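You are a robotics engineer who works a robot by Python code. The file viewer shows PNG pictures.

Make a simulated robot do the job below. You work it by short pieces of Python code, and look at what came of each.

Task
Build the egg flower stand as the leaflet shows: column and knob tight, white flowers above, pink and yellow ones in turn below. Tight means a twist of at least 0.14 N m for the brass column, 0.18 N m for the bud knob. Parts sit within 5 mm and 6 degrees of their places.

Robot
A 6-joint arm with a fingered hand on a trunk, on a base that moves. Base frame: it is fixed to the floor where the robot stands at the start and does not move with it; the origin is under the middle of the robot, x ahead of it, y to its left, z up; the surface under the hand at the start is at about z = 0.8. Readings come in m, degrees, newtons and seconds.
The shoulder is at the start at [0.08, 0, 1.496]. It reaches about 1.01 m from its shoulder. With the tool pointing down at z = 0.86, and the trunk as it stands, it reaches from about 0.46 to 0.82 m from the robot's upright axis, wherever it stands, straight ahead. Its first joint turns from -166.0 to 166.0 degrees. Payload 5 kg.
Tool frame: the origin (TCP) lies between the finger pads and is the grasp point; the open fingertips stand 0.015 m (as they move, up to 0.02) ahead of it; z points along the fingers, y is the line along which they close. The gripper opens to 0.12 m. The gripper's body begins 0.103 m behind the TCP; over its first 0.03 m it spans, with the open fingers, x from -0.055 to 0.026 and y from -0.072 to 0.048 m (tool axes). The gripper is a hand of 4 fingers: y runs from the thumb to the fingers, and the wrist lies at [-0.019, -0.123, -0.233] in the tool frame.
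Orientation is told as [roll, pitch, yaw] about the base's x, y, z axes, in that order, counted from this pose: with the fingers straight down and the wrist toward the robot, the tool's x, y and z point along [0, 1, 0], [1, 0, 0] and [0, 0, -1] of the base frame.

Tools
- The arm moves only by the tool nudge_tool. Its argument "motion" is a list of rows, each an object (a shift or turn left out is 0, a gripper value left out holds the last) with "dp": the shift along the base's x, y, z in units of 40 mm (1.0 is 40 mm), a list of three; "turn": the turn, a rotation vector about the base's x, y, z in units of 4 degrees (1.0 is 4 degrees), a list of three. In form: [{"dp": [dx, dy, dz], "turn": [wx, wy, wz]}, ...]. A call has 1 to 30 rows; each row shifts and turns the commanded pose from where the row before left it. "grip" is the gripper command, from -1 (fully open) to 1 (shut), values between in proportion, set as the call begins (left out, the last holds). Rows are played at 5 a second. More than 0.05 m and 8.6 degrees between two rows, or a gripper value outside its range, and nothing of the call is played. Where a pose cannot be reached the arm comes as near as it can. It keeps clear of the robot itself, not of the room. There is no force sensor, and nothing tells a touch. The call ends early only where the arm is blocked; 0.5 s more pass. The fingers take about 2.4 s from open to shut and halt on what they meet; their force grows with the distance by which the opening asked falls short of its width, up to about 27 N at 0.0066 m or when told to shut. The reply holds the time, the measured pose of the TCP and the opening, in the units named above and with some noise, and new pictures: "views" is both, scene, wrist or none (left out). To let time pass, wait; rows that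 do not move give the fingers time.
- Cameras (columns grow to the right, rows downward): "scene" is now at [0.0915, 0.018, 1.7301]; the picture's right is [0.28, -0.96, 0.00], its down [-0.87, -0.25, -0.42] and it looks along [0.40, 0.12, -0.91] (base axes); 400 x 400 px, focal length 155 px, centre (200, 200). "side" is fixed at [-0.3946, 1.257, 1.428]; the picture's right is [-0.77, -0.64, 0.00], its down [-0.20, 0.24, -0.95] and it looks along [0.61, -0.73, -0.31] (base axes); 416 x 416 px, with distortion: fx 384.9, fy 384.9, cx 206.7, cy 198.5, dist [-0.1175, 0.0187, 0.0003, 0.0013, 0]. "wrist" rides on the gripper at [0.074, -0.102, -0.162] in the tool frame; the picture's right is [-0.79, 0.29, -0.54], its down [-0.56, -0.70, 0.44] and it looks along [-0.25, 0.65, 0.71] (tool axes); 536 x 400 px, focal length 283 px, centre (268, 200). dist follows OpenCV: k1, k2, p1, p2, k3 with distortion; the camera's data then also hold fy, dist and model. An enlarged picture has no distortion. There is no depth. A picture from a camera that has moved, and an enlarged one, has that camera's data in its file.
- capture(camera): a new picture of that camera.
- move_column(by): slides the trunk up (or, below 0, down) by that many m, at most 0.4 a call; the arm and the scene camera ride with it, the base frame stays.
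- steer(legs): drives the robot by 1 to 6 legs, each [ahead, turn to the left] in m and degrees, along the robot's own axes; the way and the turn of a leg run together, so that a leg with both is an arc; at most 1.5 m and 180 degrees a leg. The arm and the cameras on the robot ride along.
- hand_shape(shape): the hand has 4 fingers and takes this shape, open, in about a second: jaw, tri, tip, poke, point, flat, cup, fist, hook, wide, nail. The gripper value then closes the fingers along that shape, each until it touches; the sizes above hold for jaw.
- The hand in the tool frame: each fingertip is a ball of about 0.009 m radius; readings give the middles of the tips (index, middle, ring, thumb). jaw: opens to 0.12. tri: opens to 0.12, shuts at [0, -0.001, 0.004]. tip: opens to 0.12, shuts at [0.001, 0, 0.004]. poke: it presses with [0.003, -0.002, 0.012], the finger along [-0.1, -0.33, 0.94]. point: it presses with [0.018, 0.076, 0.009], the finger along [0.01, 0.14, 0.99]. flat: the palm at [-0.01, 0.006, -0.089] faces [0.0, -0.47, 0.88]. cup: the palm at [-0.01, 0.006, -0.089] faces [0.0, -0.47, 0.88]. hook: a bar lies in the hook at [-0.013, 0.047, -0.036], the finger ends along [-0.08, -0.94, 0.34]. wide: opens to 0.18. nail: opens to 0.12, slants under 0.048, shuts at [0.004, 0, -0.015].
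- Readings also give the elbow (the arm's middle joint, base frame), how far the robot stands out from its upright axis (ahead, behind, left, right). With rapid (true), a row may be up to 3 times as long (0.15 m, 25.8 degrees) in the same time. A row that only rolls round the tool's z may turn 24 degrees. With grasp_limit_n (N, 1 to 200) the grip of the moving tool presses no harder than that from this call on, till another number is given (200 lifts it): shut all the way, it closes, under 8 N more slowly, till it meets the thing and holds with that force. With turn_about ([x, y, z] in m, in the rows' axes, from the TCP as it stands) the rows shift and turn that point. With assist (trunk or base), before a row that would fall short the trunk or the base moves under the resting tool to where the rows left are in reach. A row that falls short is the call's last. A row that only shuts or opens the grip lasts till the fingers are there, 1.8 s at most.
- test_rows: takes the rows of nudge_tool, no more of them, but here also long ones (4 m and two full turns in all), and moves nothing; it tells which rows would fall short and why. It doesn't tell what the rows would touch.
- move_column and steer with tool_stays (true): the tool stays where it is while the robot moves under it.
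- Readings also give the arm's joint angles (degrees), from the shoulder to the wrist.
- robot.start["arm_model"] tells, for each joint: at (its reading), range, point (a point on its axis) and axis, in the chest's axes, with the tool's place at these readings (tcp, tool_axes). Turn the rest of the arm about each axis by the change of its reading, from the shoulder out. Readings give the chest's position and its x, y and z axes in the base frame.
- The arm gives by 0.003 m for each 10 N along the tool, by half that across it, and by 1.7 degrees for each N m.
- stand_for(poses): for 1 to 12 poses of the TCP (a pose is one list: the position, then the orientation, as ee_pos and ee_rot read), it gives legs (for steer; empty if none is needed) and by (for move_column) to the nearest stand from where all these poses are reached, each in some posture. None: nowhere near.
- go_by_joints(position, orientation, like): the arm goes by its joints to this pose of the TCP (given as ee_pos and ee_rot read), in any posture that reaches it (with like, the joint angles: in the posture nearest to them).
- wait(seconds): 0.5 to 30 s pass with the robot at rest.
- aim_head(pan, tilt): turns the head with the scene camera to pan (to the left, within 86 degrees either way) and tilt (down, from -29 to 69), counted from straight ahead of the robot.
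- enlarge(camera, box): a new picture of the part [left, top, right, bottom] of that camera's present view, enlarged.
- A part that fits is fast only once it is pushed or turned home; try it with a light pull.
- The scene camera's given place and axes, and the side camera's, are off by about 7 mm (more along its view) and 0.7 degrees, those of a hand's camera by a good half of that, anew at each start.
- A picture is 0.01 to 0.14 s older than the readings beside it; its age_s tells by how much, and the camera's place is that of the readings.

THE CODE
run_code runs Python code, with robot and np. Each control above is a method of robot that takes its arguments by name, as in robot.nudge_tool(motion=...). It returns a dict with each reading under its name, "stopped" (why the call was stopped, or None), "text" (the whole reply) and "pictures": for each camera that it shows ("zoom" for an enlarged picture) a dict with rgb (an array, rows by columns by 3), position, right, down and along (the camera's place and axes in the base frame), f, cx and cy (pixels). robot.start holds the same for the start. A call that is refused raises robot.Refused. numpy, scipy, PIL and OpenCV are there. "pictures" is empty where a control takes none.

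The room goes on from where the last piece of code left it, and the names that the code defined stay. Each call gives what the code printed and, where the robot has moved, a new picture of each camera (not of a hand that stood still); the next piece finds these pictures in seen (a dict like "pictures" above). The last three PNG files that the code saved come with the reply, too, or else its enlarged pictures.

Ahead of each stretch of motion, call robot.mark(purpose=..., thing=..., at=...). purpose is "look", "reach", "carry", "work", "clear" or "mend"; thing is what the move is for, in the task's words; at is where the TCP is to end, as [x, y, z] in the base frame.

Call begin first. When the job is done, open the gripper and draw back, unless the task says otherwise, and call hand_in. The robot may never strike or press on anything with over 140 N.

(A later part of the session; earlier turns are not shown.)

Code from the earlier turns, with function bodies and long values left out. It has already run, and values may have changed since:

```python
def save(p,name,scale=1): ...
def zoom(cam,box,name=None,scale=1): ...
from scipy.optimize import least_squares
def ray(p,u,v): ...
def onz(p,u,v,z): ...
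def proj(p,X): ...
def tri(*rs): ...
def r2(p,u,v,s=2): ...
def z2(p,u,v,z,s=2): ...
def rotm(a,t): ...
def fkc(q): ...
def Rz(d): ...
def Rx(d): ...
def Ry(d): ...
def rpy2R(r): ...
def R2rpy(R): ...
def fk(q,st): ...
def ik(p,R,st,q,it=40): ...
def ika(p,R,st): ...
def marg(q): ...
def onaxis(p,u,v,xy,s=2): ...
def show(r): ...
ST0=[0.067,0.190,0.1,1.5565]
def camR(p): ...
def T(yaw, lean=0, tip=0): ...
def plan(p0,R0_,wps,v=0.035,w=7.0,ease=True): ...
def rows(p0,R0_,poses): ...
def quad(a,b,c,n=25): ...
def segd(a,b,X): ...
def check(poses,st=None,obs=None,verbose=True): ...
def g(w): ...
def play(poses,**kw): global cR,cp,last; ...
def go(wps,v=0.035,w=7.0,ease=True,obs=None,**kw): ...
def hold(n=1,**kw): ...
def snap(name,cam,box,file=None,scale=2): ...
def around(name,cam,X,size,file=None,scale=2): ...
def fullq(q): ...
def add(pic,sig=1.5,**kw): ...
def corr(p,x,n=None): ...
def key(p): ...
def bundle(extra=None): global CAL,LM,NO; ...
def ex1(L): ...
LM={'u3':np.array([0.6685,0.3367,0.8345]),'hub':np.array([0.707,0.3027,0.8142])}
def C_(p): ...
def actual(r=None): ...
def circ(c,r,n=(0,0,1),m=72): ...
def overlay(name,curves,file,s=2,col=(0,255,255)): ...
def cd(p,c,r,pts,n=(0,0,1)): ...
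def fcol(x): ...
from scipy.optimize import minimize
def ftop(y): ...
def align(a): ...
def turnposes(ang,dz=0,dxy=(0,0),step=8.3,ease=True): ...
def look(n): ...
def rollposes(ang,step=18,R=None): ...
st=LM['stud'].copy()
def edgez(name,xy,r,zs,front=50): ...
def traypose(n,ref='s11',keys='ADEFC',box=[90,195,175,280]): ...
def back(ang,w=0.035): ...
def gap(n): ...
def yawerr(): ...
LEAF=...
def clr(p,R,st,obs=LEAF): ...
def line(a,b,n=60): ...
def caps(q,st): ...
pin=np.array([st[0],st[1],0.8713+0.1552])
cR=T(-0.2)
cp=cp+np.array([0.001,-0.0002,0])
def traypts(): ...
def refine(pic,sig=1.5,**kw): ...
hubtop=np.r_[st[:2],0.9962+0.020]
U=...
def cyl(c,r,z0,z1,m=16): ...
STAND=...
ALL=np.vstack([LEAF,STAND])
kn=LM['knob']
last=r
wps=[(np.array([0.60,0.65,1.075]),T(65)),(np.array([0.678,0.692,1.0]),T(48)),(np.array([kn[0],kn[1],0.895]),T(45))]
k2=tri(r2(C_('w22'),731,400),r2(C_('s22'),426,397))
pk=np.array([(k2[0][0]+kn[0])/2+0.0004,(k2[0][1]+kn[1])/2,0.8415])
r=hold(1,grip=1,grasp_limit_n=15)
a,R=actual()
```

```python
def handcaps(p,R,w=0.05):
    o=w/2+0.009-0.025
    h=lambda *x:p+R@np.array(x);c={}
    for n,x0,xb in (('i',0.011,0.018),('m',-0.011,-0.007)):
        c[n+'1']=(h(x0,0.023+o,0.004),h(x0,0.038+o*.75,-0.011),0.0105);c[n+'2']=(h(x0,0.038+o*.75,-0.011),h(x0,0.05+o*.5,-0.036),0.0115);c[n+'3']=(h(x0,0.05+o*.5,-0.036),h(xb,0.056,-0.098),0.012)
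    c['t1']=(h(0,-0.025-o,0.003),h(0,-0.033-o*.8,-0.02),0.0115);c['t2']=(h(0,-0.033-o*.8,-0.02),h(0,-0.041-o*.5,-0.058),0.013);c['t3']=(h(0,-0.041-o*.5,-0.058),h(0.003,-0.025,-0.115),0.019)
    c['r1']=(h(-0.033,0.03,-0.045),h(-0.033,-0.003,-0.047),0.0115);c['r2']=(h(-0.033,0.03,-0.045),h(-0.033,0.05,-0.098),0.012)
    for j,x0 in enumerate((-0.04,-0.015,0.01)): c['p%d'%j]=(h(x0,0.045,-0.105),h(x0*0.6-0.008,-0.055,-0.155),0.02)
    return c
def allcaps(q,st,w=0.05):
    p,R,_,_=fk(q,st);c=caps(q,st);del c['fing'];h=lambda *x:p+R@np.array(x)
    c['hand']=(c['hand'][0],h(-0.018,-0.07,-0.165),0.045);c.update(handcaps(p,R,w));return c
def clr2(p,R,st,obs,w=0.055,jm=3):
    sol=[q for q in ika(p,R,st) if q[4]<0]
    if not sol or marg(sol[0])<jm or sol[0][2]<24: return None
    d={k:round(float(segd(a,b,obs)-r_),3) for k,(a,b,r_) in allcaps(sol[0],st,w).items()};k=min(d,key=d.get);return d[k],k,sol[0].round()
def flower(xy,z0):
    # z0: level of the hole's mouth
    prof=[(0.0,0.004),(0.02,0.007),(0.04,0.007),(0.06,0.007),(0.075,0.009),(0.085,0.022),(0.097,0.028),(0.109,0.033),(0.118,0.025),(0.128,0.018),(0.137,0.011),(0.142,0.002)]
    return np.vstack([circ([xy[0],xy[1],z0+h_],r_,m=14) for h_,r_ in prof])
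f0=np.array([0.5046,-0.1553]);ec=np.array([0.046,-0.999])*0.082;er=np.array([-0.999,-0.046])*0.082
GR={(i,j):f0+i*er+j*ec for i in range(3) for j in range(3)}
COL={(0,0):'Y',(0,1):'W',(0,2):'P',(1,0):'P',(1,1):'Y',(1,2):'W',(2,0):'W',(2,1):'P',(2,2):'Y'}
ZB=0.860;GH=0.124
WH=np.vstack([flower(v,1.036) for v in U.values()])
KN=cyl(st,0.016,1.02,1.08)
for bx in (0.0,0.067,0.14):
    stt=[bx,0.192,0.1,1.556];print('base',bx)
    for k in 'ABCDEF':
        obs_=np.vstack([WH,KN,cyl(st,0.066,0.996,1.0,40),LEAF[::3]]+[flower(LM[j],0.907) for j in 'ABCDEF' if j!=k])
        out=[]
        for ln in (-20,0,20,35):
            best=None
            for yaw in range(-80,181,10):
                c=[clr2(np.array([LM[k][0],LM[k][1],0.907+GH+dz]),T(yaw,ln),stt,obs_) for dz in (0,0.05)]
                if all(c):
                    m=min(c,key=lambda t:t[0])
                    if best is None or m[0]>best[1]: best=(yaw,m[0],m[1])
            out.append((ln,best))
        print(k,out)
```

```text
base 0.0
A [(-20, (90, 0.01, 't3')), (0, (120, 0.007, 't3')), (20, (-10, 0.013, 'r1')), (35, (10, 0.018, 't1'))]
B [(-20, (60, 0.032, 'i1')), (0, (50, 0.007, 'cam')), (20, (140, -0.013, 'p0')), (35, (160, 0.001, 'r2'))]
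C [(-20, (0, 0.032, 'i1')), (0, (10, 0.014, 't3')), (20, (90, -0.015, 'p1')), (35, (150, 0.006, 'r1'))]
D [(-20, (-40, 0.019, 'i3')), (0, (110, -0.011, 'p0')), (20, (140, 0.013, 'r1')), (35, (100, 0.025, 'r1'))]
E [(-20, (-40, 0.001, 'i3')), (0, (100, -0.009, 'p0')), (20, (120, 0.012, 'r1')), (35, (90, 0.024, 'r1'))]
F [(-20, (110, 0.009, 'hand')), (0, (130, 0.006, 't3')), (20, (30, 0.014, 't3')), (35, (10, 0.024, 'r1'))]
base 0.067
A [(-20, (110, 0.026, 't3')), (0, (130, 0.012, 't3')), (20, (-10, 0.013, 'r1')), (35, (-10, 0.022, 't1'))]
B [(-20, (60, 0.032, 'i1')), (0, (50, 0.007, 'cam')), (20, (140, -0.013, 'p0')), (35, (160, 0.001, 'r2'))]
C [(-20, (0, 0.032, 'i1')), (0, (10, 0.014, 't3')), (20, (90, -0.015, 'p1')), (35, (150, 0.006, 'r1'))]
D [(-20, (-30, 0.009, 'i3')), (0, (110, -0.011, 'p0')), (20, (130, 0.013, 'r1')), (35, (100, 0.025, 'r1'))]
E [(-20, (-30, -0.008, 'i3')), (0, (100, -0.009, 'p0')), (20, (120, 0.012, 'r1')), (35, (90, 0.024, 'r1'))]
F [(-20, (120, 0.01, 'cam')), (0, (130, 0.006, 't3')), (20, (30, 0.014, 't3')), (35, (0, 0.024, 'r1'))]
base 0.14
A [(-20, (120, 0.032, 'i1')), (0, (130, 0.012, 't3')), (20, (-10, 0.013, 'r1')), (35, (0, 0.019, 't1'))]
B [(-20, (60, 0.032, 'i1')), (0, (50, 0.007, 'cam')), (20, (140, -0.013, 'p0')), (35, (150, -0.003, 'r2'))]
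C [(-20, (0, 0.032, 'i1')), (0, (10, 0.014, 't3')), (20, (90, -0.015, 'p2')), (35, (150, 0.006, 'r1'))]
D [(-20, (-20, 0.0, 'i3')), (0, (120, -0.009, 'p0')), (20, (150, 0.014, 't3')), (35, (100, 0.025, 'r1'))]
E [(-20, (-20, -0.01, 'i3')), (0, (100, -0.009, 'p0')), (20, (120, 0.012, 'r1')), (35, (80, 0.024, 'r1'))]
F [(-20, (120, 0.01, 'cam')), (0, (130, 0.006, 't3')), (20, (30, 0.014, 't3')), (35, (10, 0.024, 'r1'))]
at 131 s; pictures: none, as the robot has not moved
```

```python
for bx in (0.067,0.03):
    stt=[bx,0.192,0.1,1.556];print('base',bx)
    for ij in GR:
        obs_=np.vstack([flower(GR[k],ZB) for k in GR if k!=ij]+[LEAF[::3]])
        out=[]
        for ln in ((0,-15,15) if COL[ij]=='W' else (-20,35)):
            ok=[]
            for yaw in range(-150,91,15):
                c=[clr2(np.r_[GR[ij],ZB+GH+dz],T(yaw,ln),stt,obs_,w=0.058) for dz in (0,0.19)]
                if all(c): ok.append((yaw,int(1000*min(x[0] for x in c))))
            out.append((ln,ok))
        print(ij,COL[ij],out)
    for k in U:
        obs_=np.vstack([flower(U[j],1.036) for j in U if j!=k]+[KN])
        for ln in (0,-15,15):
            ok=[]
            for yaw in range(-60,161,15):
                c=[clr2(np.r_[U[k][:2],1.036+GH+dz],T(yaw,ln),stt,obs_,w=0.058) for dz in (0,0.06)]
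                if all(c): ok.append((yaw,int(1000*min(x[0] for x in c))))
            print(k,ln,ok)
```

```text
base 0.067
(0, 0) Y [(-20, [(-120, 11), (-105, 8), (-90, 7), (-75, 3), (-60, 5), (-45, 10), (-30, 11), (-15, 9)]), (35, [(-60, 2), (-45, -2), (-30, 13), (-15, 7), (0, 5), (15, 8), (30, 12), (45, 18)])]
(0, 1) W [(0, [(-105, 5), (-90, 6), (-75, 5), (-60, 6), (-45, 11), (-30, 14), (-15, 8), (0, 5)]), (-15, [(-120, 11), (-105, 7), (-90, 6), (-75, 3), (-60, 6), (-45, 10), (-30, 14), (-15, 8), (0, 5)]), (15, [(-90, 6), (-75, 7), (-60, 8), (-45, 13), (-30, 13), (-15, 7), (0, 5), (15, 8), (30, 11)])]
(0, 2) P [(-20, [(-150, 4), (-135, 10), (-120, 12), (-105, 8), (-90, 6), (-75, 7), (-60, 10), (-45, 18), (-30, 14), (-15, 9)]), (35, [(-90, 7), (-75, 7), (-60, 12), (-45, 18), (-30, 13), (-15, 7), (0, 5), (15, 8), (30, 12), (45, 10), (60, 1)])]
(1, 0) P [(-20, [(-120, 11), (-105, 8), (-90, 7), (-75, 3), (-60, 5), (-45, 10), (-30, 10)]), (35, [(-60, 11), (-45, 10), (-30, 1), (-15, 0), (0, 3), (15, 8), (30, 11)])]
(1, 1) Y [(-20, [(-135, 10), (-120, 11), (-105, 8), (-90, 6), (-75, 3), (-60, 5), (-45, 10), (-30, 10)]), (35, [(-75, 7), (-60, 11), (-45, 10), (-30, 1), (-15, 0), (0, 3), (15, 8), (30, 11), (45, 10)])]
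(1, 2) W [(0, [(-120, 14), (-105, 7), (-90, 6), (-75, 6), (-60, 11), (-45, 13), (-30, 8), (-15, 6), (0, 5)]), (-15, [(-135, 10), (-120, 15), (-105, 8), (-90, 6), (-75, 6), (-60, 10), (-45, 14), (-30, 9), (-15, 8)]), (15, [(-105, 7), (-90, 6), (-75, 7), (-60, 11), (-45, 13), (-30, 7), (-15, 4), (0, 5), (15, 7)])]
(2, 0) W [(0, [(-90, 7), (-75, 5), (-60, 6), (-45, 11)]), (-15, [(-120, 11), (-75, 3), (-60, 6), (-45, 10)]), (15, [(-75, 7), (-60, 8), (-45, 13), (-30, 7), (-15, 4)])]
(2, 1) P [(-20, [(-135, 14), (-120, 11), (-105, 8), (-90, 6), (-75, 3), (-60, 5), (-45, 10)]), (35, [(-90, 3), (-75, 7), (-60, 11), (-45, 10), (-30, 1), (-15, 0), (0, 3), (15, 8), (30, 11)])]
(2, 2) Y [(-20, [(-150, 11), (-135, 18), (-120, 15), (-105, 8), (-90, 6), (-75, 6), (-60, 10), (-45, 14), (-30, 10)]), (35, [(-105, 7), (-90, 7), (-75, 7), (-60, 12), (-45, 10), (-30, 1), (-15, 0), (0, 3), (15, 8), (30, 11)])]
U0 0 [(15, 12), (30, 8), (45, 11), (60, 15), (75, 22)]
U0 -15 [(-15, 11), (0, 14), (15, 12), (30, 8), (45, 11), (60, 14), (75, 21)]
U0 15 [(30, 8), (45, 12), (60, 15), (75, 23), (90, 26), (105, 18)]
U1 0 [(30, 22), (45, 24), (60, 17), (75, 12)]
U1 -15 [(0, 9), (15, 15), (30, 20), (45, 24), (60, 17), (75, 13)]
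U1 15 [(45, 24), (60, 16), (75, 12), (90, 8), (105, 11)]
U2 0 []
U2 -15 [(15, 12), (30, 10), (45, 8)]
U2 15 [(60, 10), (75, 8)]
base 0.03
(0, 0) Y [(-20, [(-120, 11), (-105, 8), (-90, 7), (-75, 3), (-60, 5), (-45, 10), (-30, 11), (-15, 9)]), (35, [(-60, 2), (-45, -2), (-30, 13), (-15, 7), (0, 5), (15, 8), (30, 12), (45, 18), (60, 12)])]
(0, 1) W [(0, [(-105, 5), (-90, 6), (-75, 5), (-60, 6), (-45, 11), (-30, 14), (-15, 8), (0, 5), (15, 8)]), (-15, [(-120, 11), (-105, 7), (-90, 6), (-75, 3), (-60, 6), (-45, 10), (-30, 14), (-15, 8), (0, 5)]), (15, [(-90, 6), (-75, 7), (-60, 8), (-45, 13), (-30, 13), (-15, 7), (0, 5), (15, 8), (30, 11)])]
(0, 2) P [(-20, [(-150, 5), (-135, 10), (-120, 12), (-105, 8), (-90, 6), (-75, 7), (-60, 10), (-45, 18), (-30, 14), (-15, 9)]), (35, [(-75, 7), (-60, 12), (-45, 18), (-30, 13), (-15, 7), (0, 5), (15, 8), (30, 12), (45, 10), (60, 1)])]
(1, 0) P [(-20, [(-120, 11), (-105, 8), (-90, 7), (-75, 3), (-60, 5), (-45, 10), (-30, 10)]), (35, [(-60, 11), (-45, 10), (-30, 1), (-15, 0), (0, 3), (15, 8), (30, 11), (45, 15)])]
(1, 1) Y [(-20, [(-135, 10), (-120, 11), (-105, 8), (-90, 6), (-75, 3), (-60, 5), (-45, 10), (-30, 10), (-15, 9)]), (35, [(-75, 7), (-60, 11), (-45, 10), (-30, 1), (-15, 0), (0, 3), (15, 8), (30, 11), (45, 10)])]
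(1, 2) W [(0, [(-120, 14), (-105, 7), (-90, 6), (-75, 6), (-60, 11), (-45, 13), (-30, 8), (-15, 6), (0, 5), (15, 6)]), (-15, [(-135, 10), (-120, 15), (-105, 8), (-90, 6), (-75, 6), (-60, 10), (-45, 14), (-30, 9), (-15, 8), (0, 5)]), (15, [(-105, 7), (-90, 6), (-75, 7), (-60, 11), (-45, 13), (-30, 7), (-15, 4), (0, 5), (15, 7), (30, 8)])]
(2, 0) W [(0, [(-75, 5), (-60, 6), (-45, 11), (-30, 8)]), (-15, [(-105, 7), (-90, 7), (-75, 3), (-60, 6), (-45, 10)]), (15, [(-75, 7), (-60, 8), (-45, 13), (-30, 7), (-15, 4), (0, 5)])]
(2, 1) P [(-20, [(-135, 14), (-120, 11), (-105, 8), (-90, 6), (-75, 3), (-60, 5), (-45, 10), (-30, 10)]), (35, [(-90, 3), (-75, 7), (-60, 11), (-45, 10), (-30, 1), (-15, 0), (0, 3), (15, 8), (30, 11)])]
(2, 2) Y [(-20, [(-150, 11), (-135, 18), (-120, 15), (-105, 8), (-90, 6), (-75, 6), (-60, 10), (-45, 14), (-30, 10), (-15, 9)]), (35, [(-105, 7), (-90, 7), (-75, 7), (-60, 12), (-45, 10), (-30, 1), (-15, 0), (0, 3), (15, 8), (30, 11), (45, 10)])]
U0 0 [(0, 14), (15, 12), (30, 8), (45, 11), (60, 15), (75, 22), (90, 26)]
U0 -15 [(-15, 11), (0, 14), (15, 12), (30, 8), (45, 11), (60, 14), (75, 21)]
U0 15 [(15, 11), (30, 8), (45, 12), (60, 15), (75, 23), (90, 26), (105, 18)]
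U1 0 [(30, 22), (45, 24), (60, 17), (75, 12), (90, 8)]
U1 -15 [(0, 9), (15, 15), (30, 20), (45, 24), (60, 17), (75, 13)]
U1 15 [(30, 23), (45, 24), (60, 16), (75, 12), (90, 8), (105, 11)]
U2 0 []
U2 -15 [(0, 13), (15, 12), (30, 10), (45, 8)]
U2 15 [(45, 11), (60, 10), (75, 8)]
at 131 s; pictures: none, as the robot has not moved
```

```python
robot.mark(purpose='carry',thing='bud knob',at=[st[0],st[1],1.065])
r=go([(cp+[0,0,0.06],T(45)),(np.array([0.675,0.68,1.02]),T(58)),(np.array([0.65,0.655,1.10]),T(80))],v=0.032,obs=ALL)
pre=cp.copy();ch0=np.array(last['chest position'])
r=robot.steer(legs=[[-0.10,0]]);show(r);last=r
a,R=actual();print(a,a-pre,R2rpy(R),np.array(r['chest position'])-ch0)
around('w25','wrist',a+[0,0,-0.01],110,'z1.png')
around('s25','side',a+[0,0,-0.01],70,'z2.png')
```

```text
n 11 clear (np.float64(0.034), 0, 'cam') margin 27.5 last q [-38.  28.  88.  24. -87. -37.]
t 133.3 stop None pos [0.6493, 0.656, 1.1005] rot [-0.3, -0.1, 79.9] err mm [-0.7  1.   0.5] deg [ 0.05 -0.31 -0.1 ] w 0.019 chest z 1.5559
{'stopped': None, 't': 134.9, 'ee_pos': [0.5486, 0.6553, 1.1019], 'ee_rot': [-0.3, -0.1, 79.9], 'gripper_width': 0.0187, 'fingertips': [[0.0113, 0.0162, 0.0056], [-0.0121, 0.0168, 0.0033], [-0.0336, -0.0053, -0.0778], [-0.0004, -0.0222, 0.0034]], 'joint angles': [-38.4, 27.8, 0.0, 88.9, 23.4, -87.3, -36.3], 'robot x, y, heading': [0.0424, 0.1904, 0.0], 'chest position': [0.0374, 0.1922, 1.5568], 'trunk travel left (down, up)': [-0.836, 0.004]}
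[0.5482 0.6548 1.1011] [-0.1018 -0.0002  0.0011] [-0.344  -0.0519 79.9025] [-0.1027 -0.0004  0.0009]
at 135 s; pictures: scene, wrist, side, z1.png, z2.png
```

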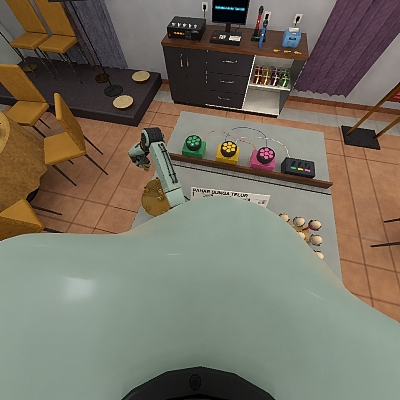

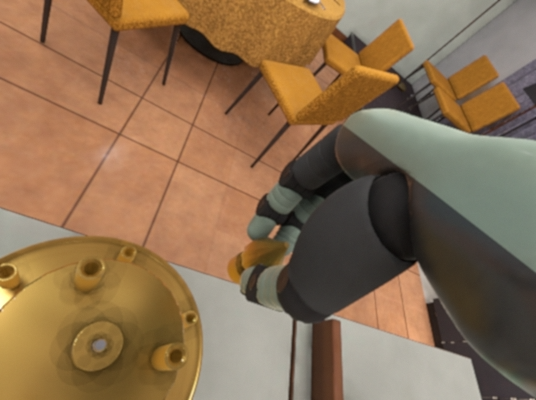

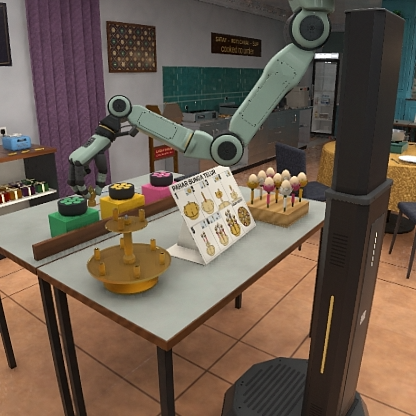

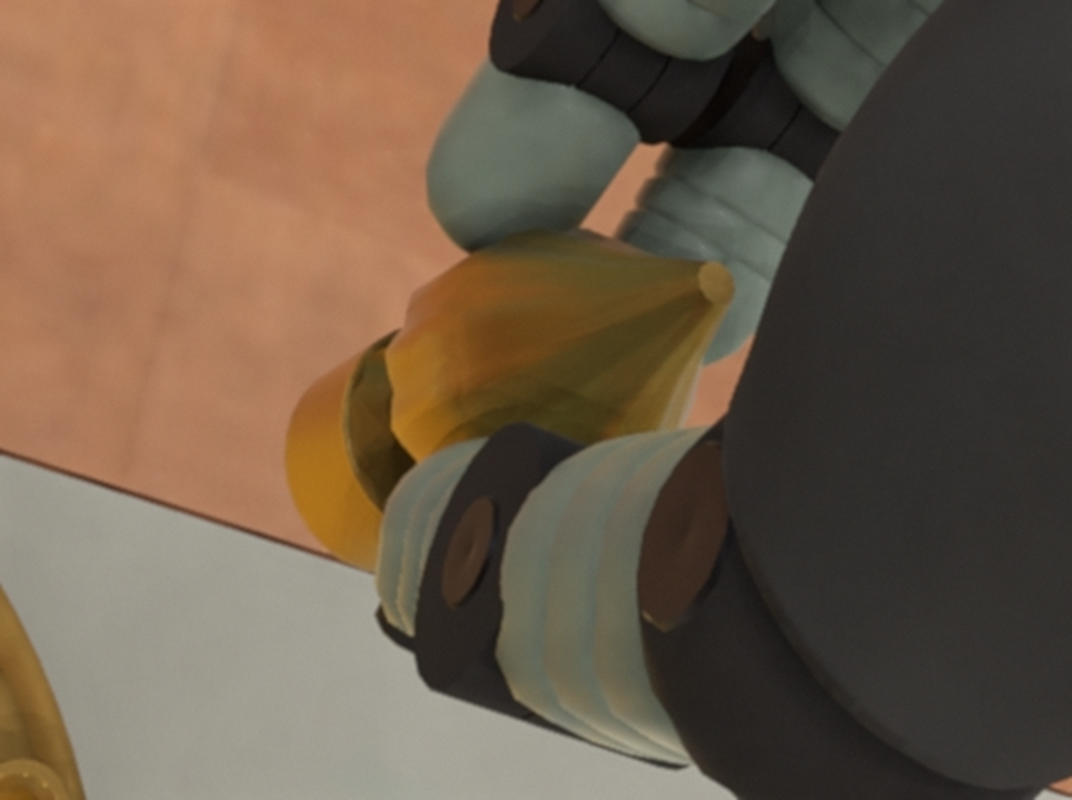

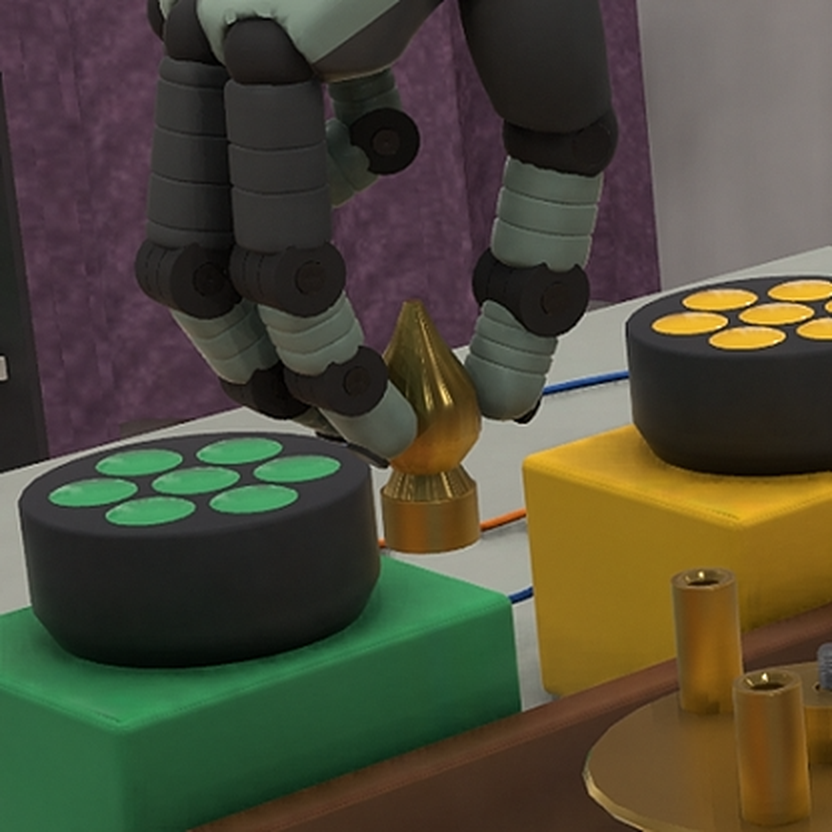

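```python
cp=pre+np.array([-0.0998,-0.0002,0]);ST0[:]=[0.040,0.192,0.05,1.556]
def fitknob(wn,sn,wt,stp,wb,wtop,sb,stop,guess):
    cw,cs=C_(wn),C_(sn)
    def f(x):
        b=x[:3]/1000;n=np.array([x[3]/60,x[4]/60,1]);n/=np.linalg.norm(n);L=x[5]/1000;r_=x[6]/1000
        res=list(proj(cw,b+L*n)*2-wt)+list(proj(cs,b+L*n)*2-stp)
        res+=cd(cw,b,r_,wb,n)+cd(cw,b+0.014*n,r_,wtop,n)+cd(cs,b,r_,sb,n)+cd(cs,b+0.014*n,r_,stop,n)+[(x[5]-64.5)*3,(x[6]-12.5)*5]
        return np.array(res)
    s=least_squares(f,np.r_[guess*1000,0,0,64.5,12.5],diff_step=None,jac=lambda x:np.array([(f(x+0.15*e)-f(x-0.15*e))/0.3 for e in np.eye(7)]).T)
    s=minimize(lambda x:np.sum(f(x)**2),s.x,method='Powell');x=s.x;n=np.array([x[3]/60,x[4]/60,1]);print(x,f(x).round(1));return x[:3]/1000,n/np.linalg.norm(n)
kb,kn_=fitknob('w25','s25',(714,284),(412,301),[(287,450),(292,490),(310,530),(345,558)],[(341,420),(345,455),(360,490),(350,380)],[(432,552),(386,542),(480,538)],[(382,490),(477,484),(430,502)],a+[0,-0.002,-0.041])
kbt=R.T@(kb-a);knt=R.T@kn_;print('in tool',kbt,knt)
for yaw in list(range(-70,-20,5))+list(range(120,170,5)):
    print(yaw,[None if not ika(np.array([st[0],st[1],z]),T(yaw),ST0) else round(marg([q for q in ika(np.array([st[0],st[1],z]),T(yaw),ST0) if q[4]<0][0]),1) for z in (1.057,1.063,1.075,1.09)])
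```

```text
[ 549.7694  653.8101 1059.9524   -0.91     -0.78     63.1958   12.6578] [ 1.8 -1.3  7.3  0.6  1.6  0.8  1.   2.9  1.9  3.6  3.9  1.8  1.3  0.3  4.3  0.1  5.9  0.8 -3.9  0.8]
in tool [-0.0015 -0.0007  0.0412] [ 0.0066 -0.0145 -0.9999]
-70 [np.float64(-11.3), np.float64(-12.1), np.float64(-13.5), np.float64(-15.2)]
-65 [np.float64(-9.7), np.float64(-10.4), np.float64(-11.8), np.float64(-13.5)]
-60 [np.float64(-7.8), np.float64(-8.5), np.float64(-9.9), np.float64(-11.6)]
-55 [np.float64(-5.9), np.float64(-6.6), np.float64(-7.9), np.float64(-9.6)]
-50 [np.float64(-3.8), np.float64(-4.5), np.float64(-5.9), np.float64(-7.5)]
-45 [np.float64(-1.6), np.float64(-2.3), np.float64(-3.7), np.float64(-5.3)]
-40 [np.float64(0.6), np.float64(-0.1), np.float64(-1.4), np.float64(-3.1)]
-35 [np.float64(2.9), np.float64(2.3), np.float64(0.9), np.float64(-0.8)]
-30 [np.float64(5.3), np.float64(4.6), np.float64(3.2), np.float64(1.5)]
-25 [np.float64(7.8), np.float64(7.1), np.float64(5.6), np.float64(3.9)]
120 [np.float64(10.0), np.float64(9.3), np.float64(7.9), np.float64(6.2)]
125 [np.float64(7.9), np.float64(7.2), np.float64(5.9), np.float64(4.2)]
130 [np.float64(5.9), np.float64(5.2), np.float64(3.8), np.float64(2.1)]
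135 [np.float64(3.8), np.float64(3.1), np.float64(1.8), np.float64(0.1)]
140 [np.float64(1.9), np.float64(1.2), np.float64(-0.2), np.float64(-1.8)]
145 [np.float64(-0.0), np.float64(-0.7), np.float64(-2.1), np.float64(-3.8)]
150 [np.float64(-1.9), np.float64(-2.6), np.float64(-3.9), np.float64(-5.6)]
155 [np.float64(-3.6), np.float64(-4.3), np.float64(-5.7), np.float64(-7.4)]
160 [np.float64(-5.3), np.float64(-6.0), np.float64(-7.4), np.float64(-9.2)]
165 [np.float64(-6.8), np.float64(-7.6), np.float64(-9.0), np.float64(-10.8)]
at 135 s; pictures: none, as the robot has not moved
```

```python
Rk=T(130);pk=pin+[0,0,0.005]-Rk@kbt
r=go([(pk+[0.02,0.02,0.024],T(115)),(pk+[0.002,0.002,0.013],T(128)),(pk,Rk)],v=0.02,w=7)
r=hold(1)
a,R=actual();print(a-cp,r['fingertips'])
snap('w26','wrist',[60,160,328,360],'z1.png')
around('s26','side',pin+[0,0,0.02],50,'z2.png')
print({k:(proj(C_('w26'),v)*2).round() for k,v in list(U.items())+[(k,LM[k]) for k in 'ABCDEF']+[('pin',pin)]})
```

```text
n 10 clear (np.float64(0.143), 9, 'fore') margin 3.7 last q [ -35.   27.   86.   40. -111.  -80.]
t 137.4 stop None pos [0.4774, 0.5848, 1.0727] rot [0.1, -0.1, 129.7] err mm [0.3 0.  0. ] deg [ 0.01  0.14 -0.3 ] w 0.0187 chest z 1.5572
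t 137.6 stop None pos [0.4776, 0.5846, 1.0727] rot [0.1, -0.1, 129.6] err mm [ 0.5 -0.2  0. ] deg [ 0.01  0.14 -0.4 ] w 0.0187 chest z 1.5572
[ 0.0003 -0.      0.0003] [[0.0113, 0.0162, 0.0056], [-0.0121, 0.0168, 0.0033], [-0.0336, -0.0053, -0.0778], [-0.0004, -0.0222, 0.0034]]
{'U0': array([848., 672.]), 'U1': array([830., 262.]), 'U2': array([487., 399.]), 'A': array([800., 763.]), 'B': array([ 470., 1028.]), 'C': array([ 79., 779.]), 'D': array([197., 323.]), 'E': array([548., 220.]), 'F': array([793., 412.]), 'pin': array([711., 446.])}
at 138 s; pictures: scene, wrist, side, z1.png, z2.png
```

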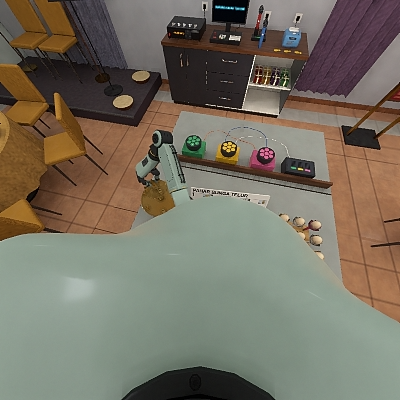

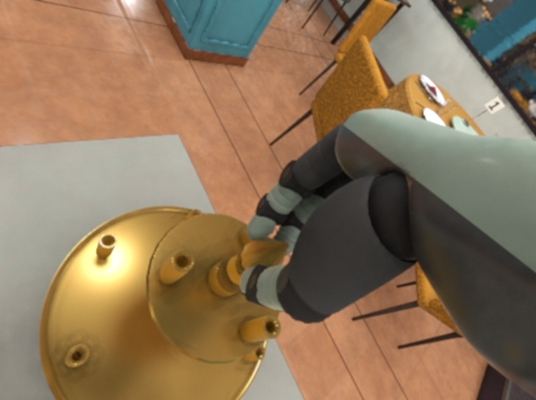

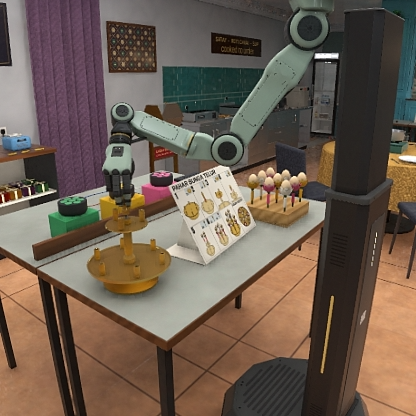

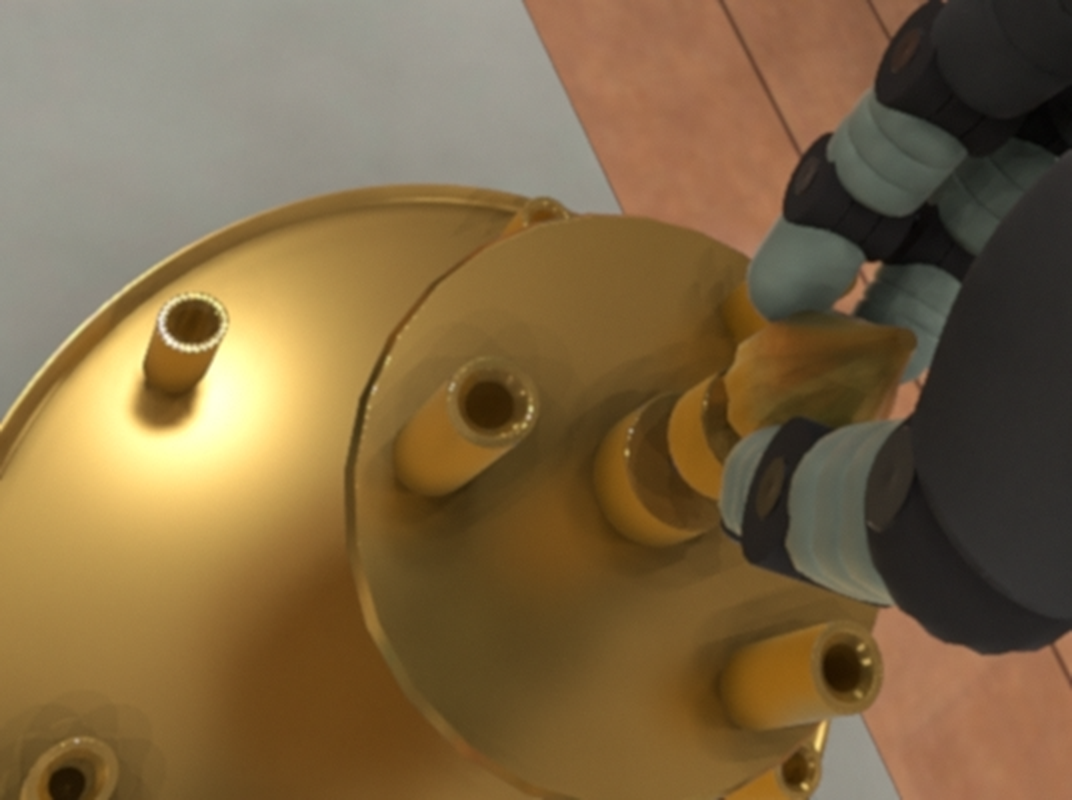

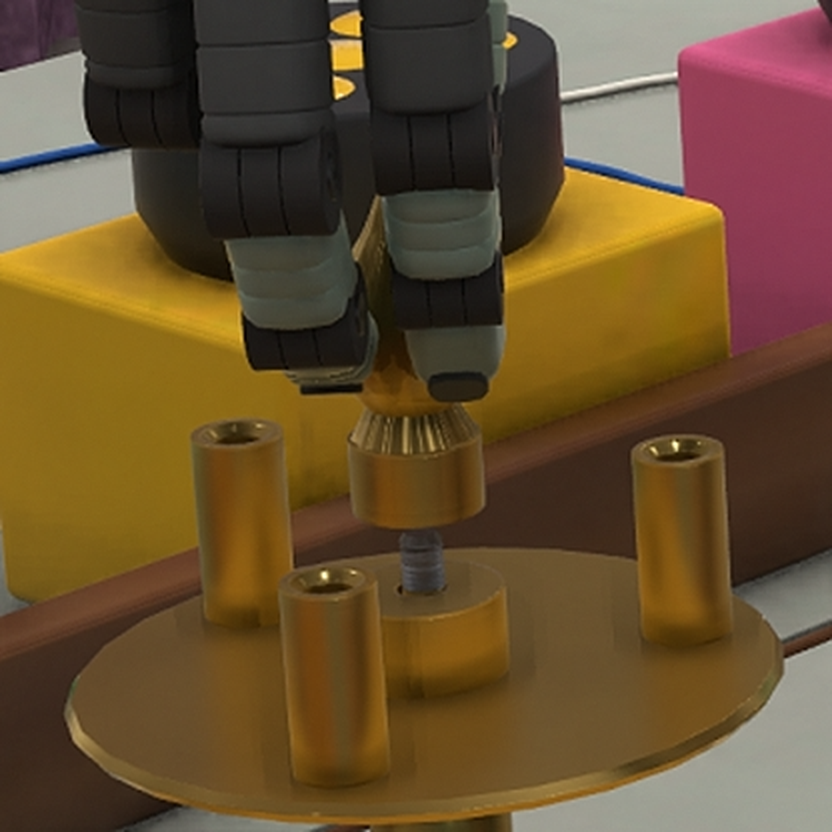

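```python
LM['U0']=np.array([0.5288,0.5875,1.036]);LM['U1']=np.array([0.452,0.627,1.036]);LM['U2']=np.array([0.457,0.5421,1.036])
refine('w26',D=(193,322),C=(73,778),U2=(493,402),U0=(848,667),A=(800,767))
cw,cs=C_('w26'),C_('s26')
def f(x):
    b=x/1000;return np.array(cd(cw,b,0.0126,[(668,435),(673,460),(690,484),(715,499)])+cd(cs,b,0.0126,[(420,529),(353,508),(486,504),(385,526),(455,523)]))
s=minimize(lambda x:np.sum(f(x)**2),(pin+[0,0,0.005])*1000,method='Powell');kb=s.x/1000;print(kb-pin,f(s.x).round(1))
overlay('w26',[circ(kb,0.0126),circ(kb+[0,0,0.014],0.0126),kb+[0,0,0.0645],circ(pin-[0,0,0.0108],0.015)],'z1.png')
```

```text
refine [0.0001 0.0013 0.0008 0.1298 0.0571 0.0167] [ 0.5 -0.3  0.6  0.8  0.1 -0.6 -0.6  2.1 -0.5 -2.3]
[-0.      0.0002  0.0056] [1.9 0.6 0.2 1.2 1.2 3.6 2.  1.2 0.8]
at 138 s; pictures: z1.png
```

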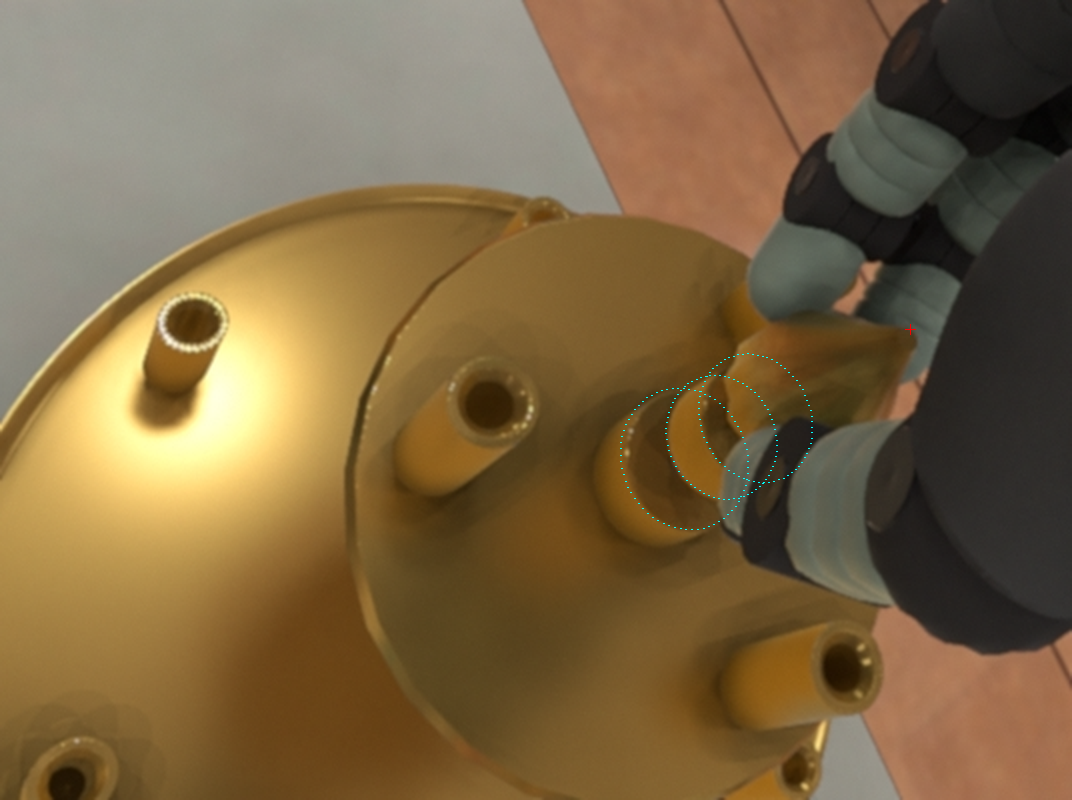

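```python
r=go([(cp+[0,-0.0002,-0.0135],T(134))],v=0.003)
a,R=actual();print(a-cp,r['fingertips'])
def kgap(n,show_=None):
    around(n,'side',pin+[0,0,0.005],44,show_);e=edgez(n,st[:2]+[0.0003,0],0.0126,np.arange(1.012,1.042,0.00003),front=25);print('knob edges',e);return e
kgap('k1','z2.png');
```

```text
n 7 clear (np.float64(0.139), 6, 'fore') margin 4.0 last q [ -35.   28.   82.   40. -111.  -85.]
t 139.2 stop None pos [0.4776, 0.5853, 1.0618] rot [-0.2, 0.2, 133.5] err mm [0.5 0.7 2.6] deg [-0.01 -0.28 -0.5 ] w 0.0185 chest z 1.5573
[0.0001 0.0006 0.0023] [[0.0113, 0.0162, 0.0056], [-0.0107, 0.0152, 0.0055], [-0.0336, -0.0053, -0.0778], [0.0009, -0.0221, 0.0028]]
knob edges [(1.01476, 2.71), (1.021, 2.32), (1.03483, 0.93), (1.03552, 1.96)]
at 139 s; pictures: scene, wrist, side, z2.png
```

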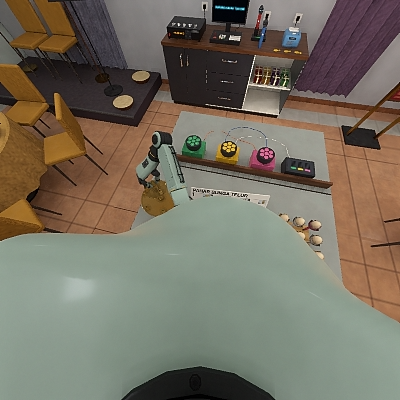

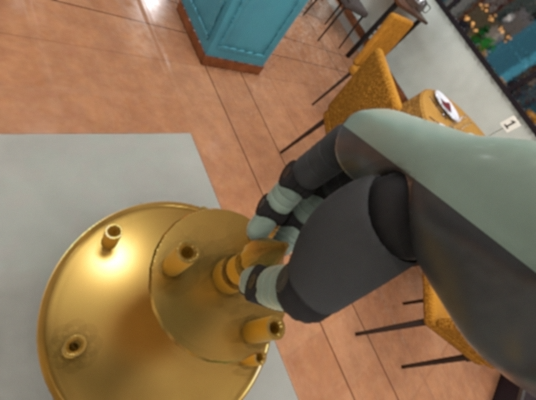

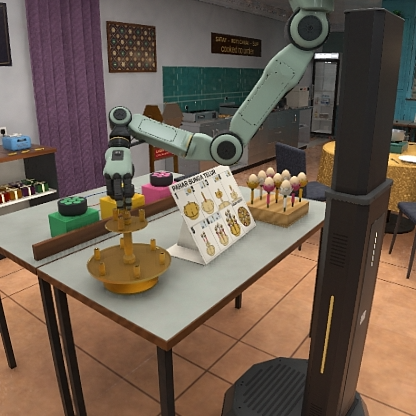

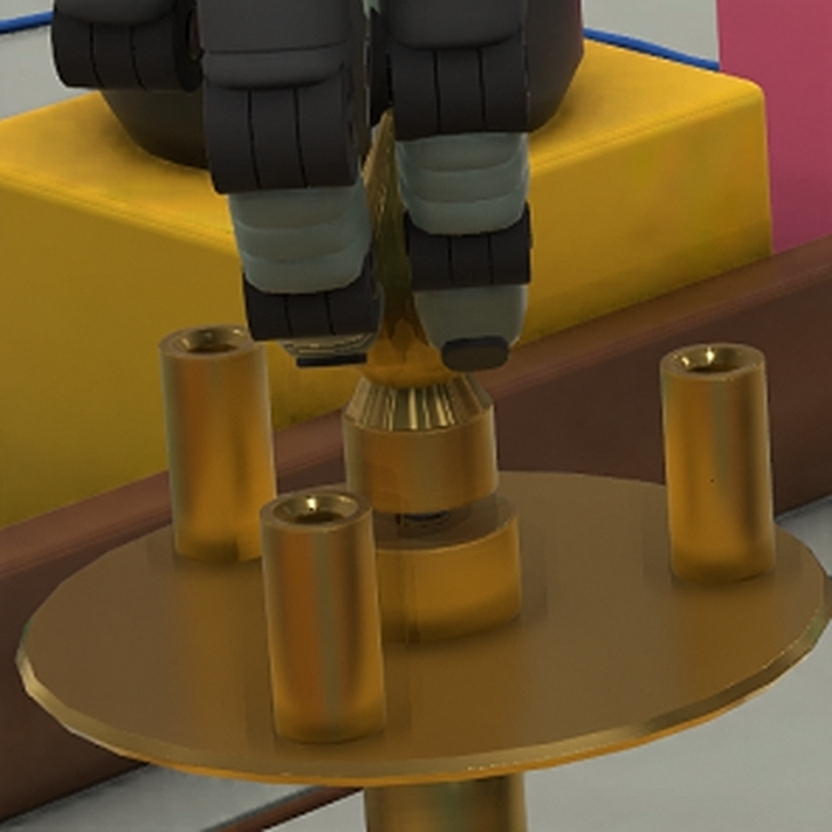

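```python
robot.mark(purpose='work',thing='bud knob',at=[st[0],st[1],1.058])
off=np.r_[(cp-pin)[:2],0];print(off)
n=22;wt=np.ones(n);wt[0]=0.6;wt[-1]=0.5;s_=np.cumsum(wt)/wt.sum()
ps=[(cp-off+Rz(-167*t)@off*(1-0.3*t)+[0,0,0.0003*t],Rz(-167*t)@cR) for t in s_];check(ps,obs=LEAF)
r=play(ps)
a,R=actual();print(a-cp,r['fingertips'])
kgap('k2','z2.png');
```

```text
[-0.0016 -0.0006  0.    ]
n 22 clear (np.float64(0.139), 0, 'fore') margin 3.9 last q [ -61.   21.   93.  -40. -111.   78.]
t 143.9 stop None pos [0.4807, 0.5859, 1.0614] rot [0.0, -0.2, -33.0] err mm [0.9 0.1 1.9] deg [-0.11 -0.17 -0.  ] w 0.0185 chest z 1.5568
[ 0.0007 -0.0002  0.0013] [[0.0111, 0.0151, 0.0052], [-0.0121, 0.0168, 0.0054], [-0.0336, -0.0053, -0.0778], [-0.0001, -0.0227, 0.0031]]
knob edges [(1.01479, 2.63), (1.02052, 2.2), (1.03435, 0.82), (1.04182, 1.05)]
at 144 s; pictures: scene, wrist, side, z2.png
```

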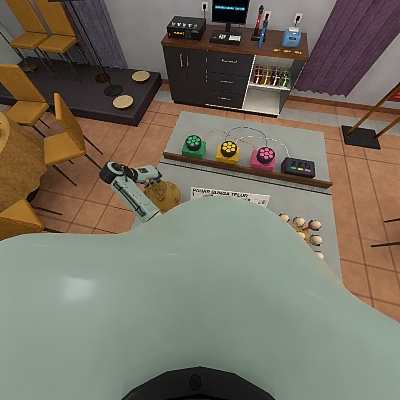

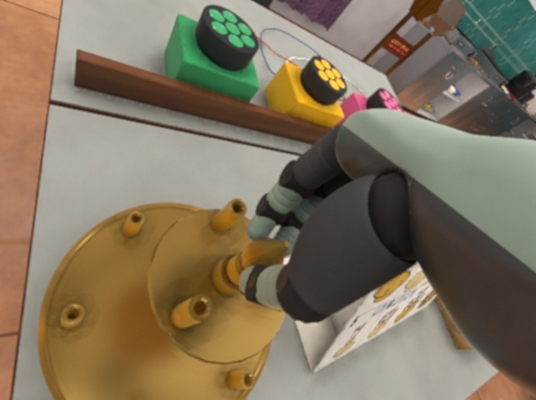

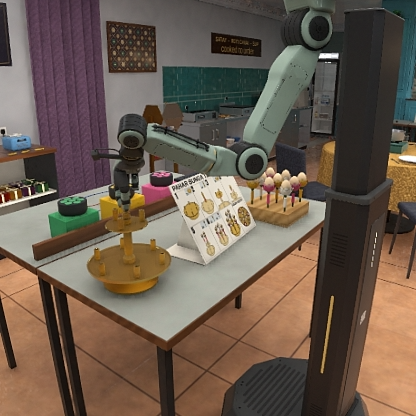

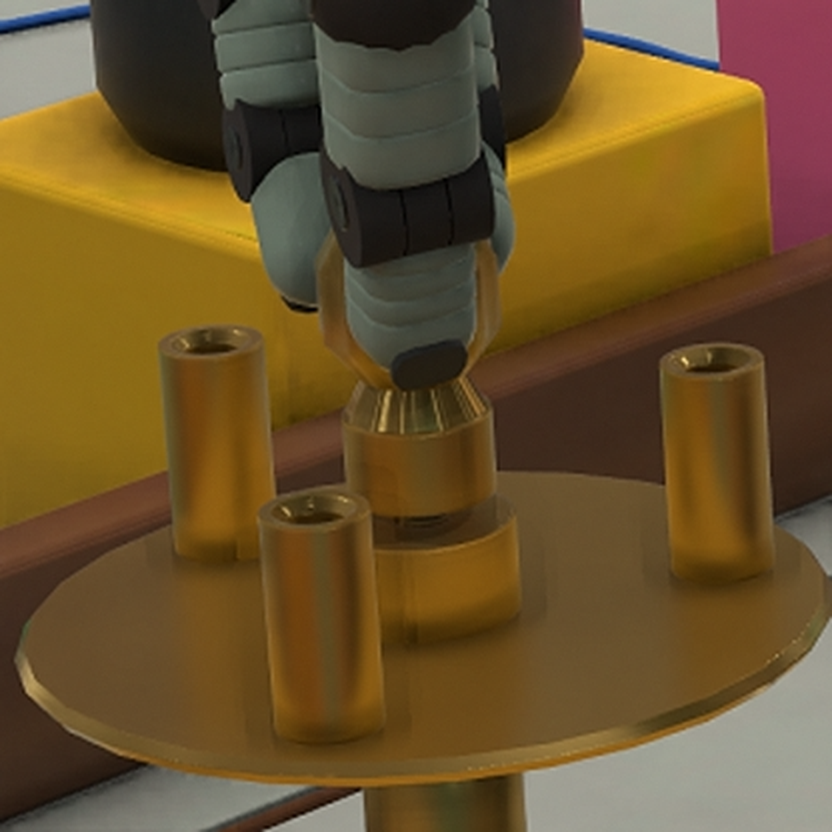

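```python
LM['pin']=pin
snap('ref2','side',[90,195,175,280])
def both(n='tp'):
    return traypose(n,ref='ref2',keys=['U1','U2','U0','A','D','E'])
def kz():
    around('k','side',pin+[0,0,0.005],44);e=edgez('k',st[:2]+[0.0003,0],0.0126,np.arange(1.028,1.0365,0.00002),front=25);z=max(e,key=lambda t:t[1])[0];print('knob rim',z,e);return z
zt=1.061
hold(1,grip=g(0.037))
r=play([(np.array([st[0],st[1],zt]),Rz(2)@cR)]+[(np.array([st[0],st[1],zt]),R_) for p_,R_ in rollposes(167,20,R=Rz(2)@cR)])
for i in range(6):
    if i: 
        play([(cp+[0,0,-0.0005],cR)]+[(p_+[0,0,-0.0005],R_) for p_,R_ in rollposes(170,20)],grip=g(0.037))
    hold(1,grip=1,grasp_limit_n=12)
    r=play(rollposes(-170,15))
    z=kz()
    if both()>1.5: break
kgap('k3','z2.png');
```

```text
t 145.4 stop None pos [0.4806, 0.5862, 1.0601] rot [-0.1, -0.1, -33.0] err mm [0.8 0.4 0.6] deg [-0.14 -0.03 -0.  ] w 0.0367 chest z 1.5568
t 148.2 stop None pos [0.4782, 0.5853, 1.0607] rot [-0.2, 0.0, 136.1] err mm [-0.6  0.1 -0.3] deg [ 0.14 -0.14  0.1 ] w 0.0365 chest z 1.5568
t 149.7 stop None pos [0.4782, 0.5848, 1.0605] rot [0.0, 0.0, 136.0] err mm [-0.6 -0.4 -0.5] deg [0. 0. 0.] w 0.0192 chest z 1.5567
t 152.7 stop None pos [0.4782, 0.5849, 1.0602] rot [-0.2, -0.4, -34.4] err mm [-0.6 -0.3 -0.8] deg [-0.39 -0.22 -0.4 ] w 0.0172 chest z 1.5567
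knob rim 1.03436 [(1.03302, 0.53), (1.03366, 0.43), (1.03436, 1.05)]
socket shifts mm (right,down) {'U1': (np.float64(0.0), np.float64(0.0), 0.96), 'U2': (np.float64(0.0), np.float64(0.0), 0.98), 'U0': (np.float64(0.0), np.float64(0.0), 0.98), 'A': (np.float64(0.0), np.float64(0.0), 1.0), 'D': (np.float64(0.0), np.float64(0.0), 0.99), 'E': (np.float64(0.0), np.float64(0.0), 1.0)}
t 156.6 stop None pos [0.4791, 0.5859, 1.0601] rot [-0.3, -0.3, 136.2] err mm [ 0.3  0.7 -0.4] deg [0.42 0.01 0.2 ] w 0.0371 chest z 1.5567
t 157.9 stop None pos [0.4795, 0.585, 1.0609] rot [-0.2, -0.2, 135.9] err mm [ 0.7 -0.2  0.4] deg [ 0.28  0.   -0.1 ] w 0.0201 chest z 1.5567
t 160.9 stop None pos [0.4795, 0.5853, 1.0601] rot [0.3, -0.4, -34.2] err mm [ 0.7  0.1 -0.4] deg [ 0.02 -0.5  -0.2 ] w 0.0183 chest z 1.5567
knob rim 1.0333 [(1.03256, 0.56), (1.0333, 0.71), (1.03392, 0.29), (1.03396, 0.29), (1.0346, 0.24), (1.03476, 0.23)]
socket shifts mm (right,down) {'U1': (np.float64(0.0), np.float64(0.0), 0.93), 'U2': (np.float64(0.0), np.float64(0.0), 0.98), 'U0': (np.float64(0.0), np.float64(0.0), 0.98), 'A': (np.float64(0.0), np.float64(0.0), 1.0), 'D': (np.float64(0.0), np.float64(0.0), 0.99), 'E': (np.float64(0.0), np.float64(0.0), 0.99)}
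t 164.8 stop None pos [0.4788, 0.587, 1.0611] rot [-0.4, -0.3, 135.9] err mm [0.  1.8 1.1] deg [ 0.5  -0.06 -0.1 ] w 0.0354 chest z 1.5567
t 166.1 stop None pos [0.4786, 0.5874, 1.0606] rot [-0.3, -0.2, 135.6] err mm [-0.2  2.2  0.6] deg [ 0.35 -0.07 -0.4 ] w 0.0217 chest z 1.5567
t 169.4 stop None pos [0.4795, 0.5843, 1.0603] rot [-0.1, -0.4, -34.3] err mm [ 0.7 -0.9  0.3] deg [-0.31 -0.27 -0.3 ] w 0.0192 chest z 1.5567
knob rim 1.03318 [(1.03186, 0.6), (1.03248, 0.68), (1.03318, 1.22)]
socket shifts mm (right,down) {'U1': (np.float64(0.0), np.float64(0.0), 0.9), 'U2': (np.float64(0.0), np.float64(0.0), 0.94), 'U0': (np.float64(0.0), np.float64(0.0), 0.96), 'A': (np.float64(0.0), np.float64(0.0), 1.0), 'D': (np.float64(0.0), np.float64(0.0), 0.99), 'E': (np.float64(0.0), np.float64(0.0), 1.0)}
t 173.2 stop None pos [0.48, 0.5859, 1.06] rot [-0.2, -0.2, 136.1] err mm [1.2 0.7 0.5] deg [0.28 0.01 0.1 ] w 0.0392 chest z 1.5567
t 174.9 stop None pos [0.4802, 0.5847, 1.0591] rot [0.0, -0.2, 135.8] err mm [ 1.4 -0.5 -0.4] deg [ 0.14  0.14 -0.2 ] w 0.0221 chest z 1.5567
t 178.0 stop None pos [0.4798, 0.5847, 1.0593] rot [0.0, -0.2, -34.3] err mm [ 1.  -0.5 -0.2] deg [-0.11 -0.17 -0.3 ] w 0.0208 chest z 1.5567
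knob rim 1.03278 [(1.03142, 0.6), (1.0321, 0.65), (1.03272, 0.86), (1.03278, 0.87)]
socket shifts mm (right,down) {'U1': (np.float64(0.0), np.float64(0.0), 0.95), 'U2': (np.float64(0.0), np.float64(0.0), 0.99), 'U0': (np.float64(0.0), np.float64(0.0), 0.99), 'A': (np.float64(0.0), np.float64(0.0), 1.0), 'D': (np.float64(0.0), np.float64(0.0), 0.99), 'E': (np.float64(0.0), np.float64(0.0), 1.0)}
t 181.9 stop None pos [0.4798, 0.5851, 1.0594] rot [-0.3, -0.4, 136.0] err mm [ 1.  -0.1  0.4] deg [ 0.49  0.08 -0.  ] w 0.0377 chest z 1.5567
t 183.6 stop None pos [0.4802, 0.585, 1.0588] rot [-0.1, -0.4, 135.7] err mm [ 1.4 -0.2 -0.2] deg [ 0.35  0.22 -0.3 ] w 0.021 chest z 1.5567
t 186.6 stop None pos [0.4802, 0.5846, 1.0589] rot [0.1, -0.2, -34.5] err mm [ 1.4 -0.6 -0.1] deg [-0.03 -0.22 -0.5 ] w 0.0209 chest z 1.5567
knob rim 1.03208 [(1.0308, 0.52), (1.03148, 0.55), (1.03208, 0.59), (1.03214, 0.59), (1.03574, 0.18), (1.03608, 0.22)]
socket shifts mm (right,down) {'U1': (np.float64(0.0), np.float64(0.0), 0.94), 'U2': (np.float64(0.0), np.float64(0.0), 0.98), 'U0': (np.float64(0.0), np.float64(0.0), 0.98), 'A': (np.float64(0.0), np.float64(0.0), 1.0), 'D': (np.float64(0.0), np.float64(0.0), 0.99), 'E': (np.float64(0.0), np.float64(0.0), 0.99)}
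t 190.5 stop None pos [0.4787, 0.5854, 1.0585] rot [-0.4, -0.2, 136.3] err mm [-0.1  0.2 -0. ] deg [ 0.43 -0.13  0.3 ] w 0.0385 chest z 1.5567
t 191.8 stop None pos [0.4787, 0.5854, 1.0584] rot [-0.1, -0.2, 135.9] err mm [-0.1  0.2 -0.1] deg [ 0.21  0.07 -0.1 ] w 0.0213 chest z 1.5567
t 194.8 stop None pos [0.4796, 0.5841, 1.0582] rot [0.2, -0.2, -34.3] err mm [ 0.8 -1.1 -0.3] deg [ 0.05 -0.28 -0.3 ] w 0.0189 chest z 1.5567
knob rim 1.03144 [(1.03022, 0.56), (1.0308, 0.36), (1.03136, 0.81), (1.03144, 0.93), (1.0315, 0.92), (1.03156, 0.91), (1.03162, 0.92)]
socket shifts mm (right,down) {'U1': (np.float64(0.0), np.float64(0.0), 0.93), 'U2': (np.float64(0.0), np.float64(0.0), 0.98), 'U0': (np.float64(0.0), np.float64(0.0), 0.99), 'A': (np.float64(0.0), np.float64(0.0), 1.0), 'D': (np.float64(0.0), np.float64(0.0), 0.99), 'E': (np.float64(0.0), np.float64(0.0), 0.99)}
knob edges [(1.01482, 2.97), (1.01698, 1.42), (1.03144, 1.37), (1.03162, 1.35), (1.03831, 1.45)]
at 195 s; pictures: scene, wrist, side, z2.png
```

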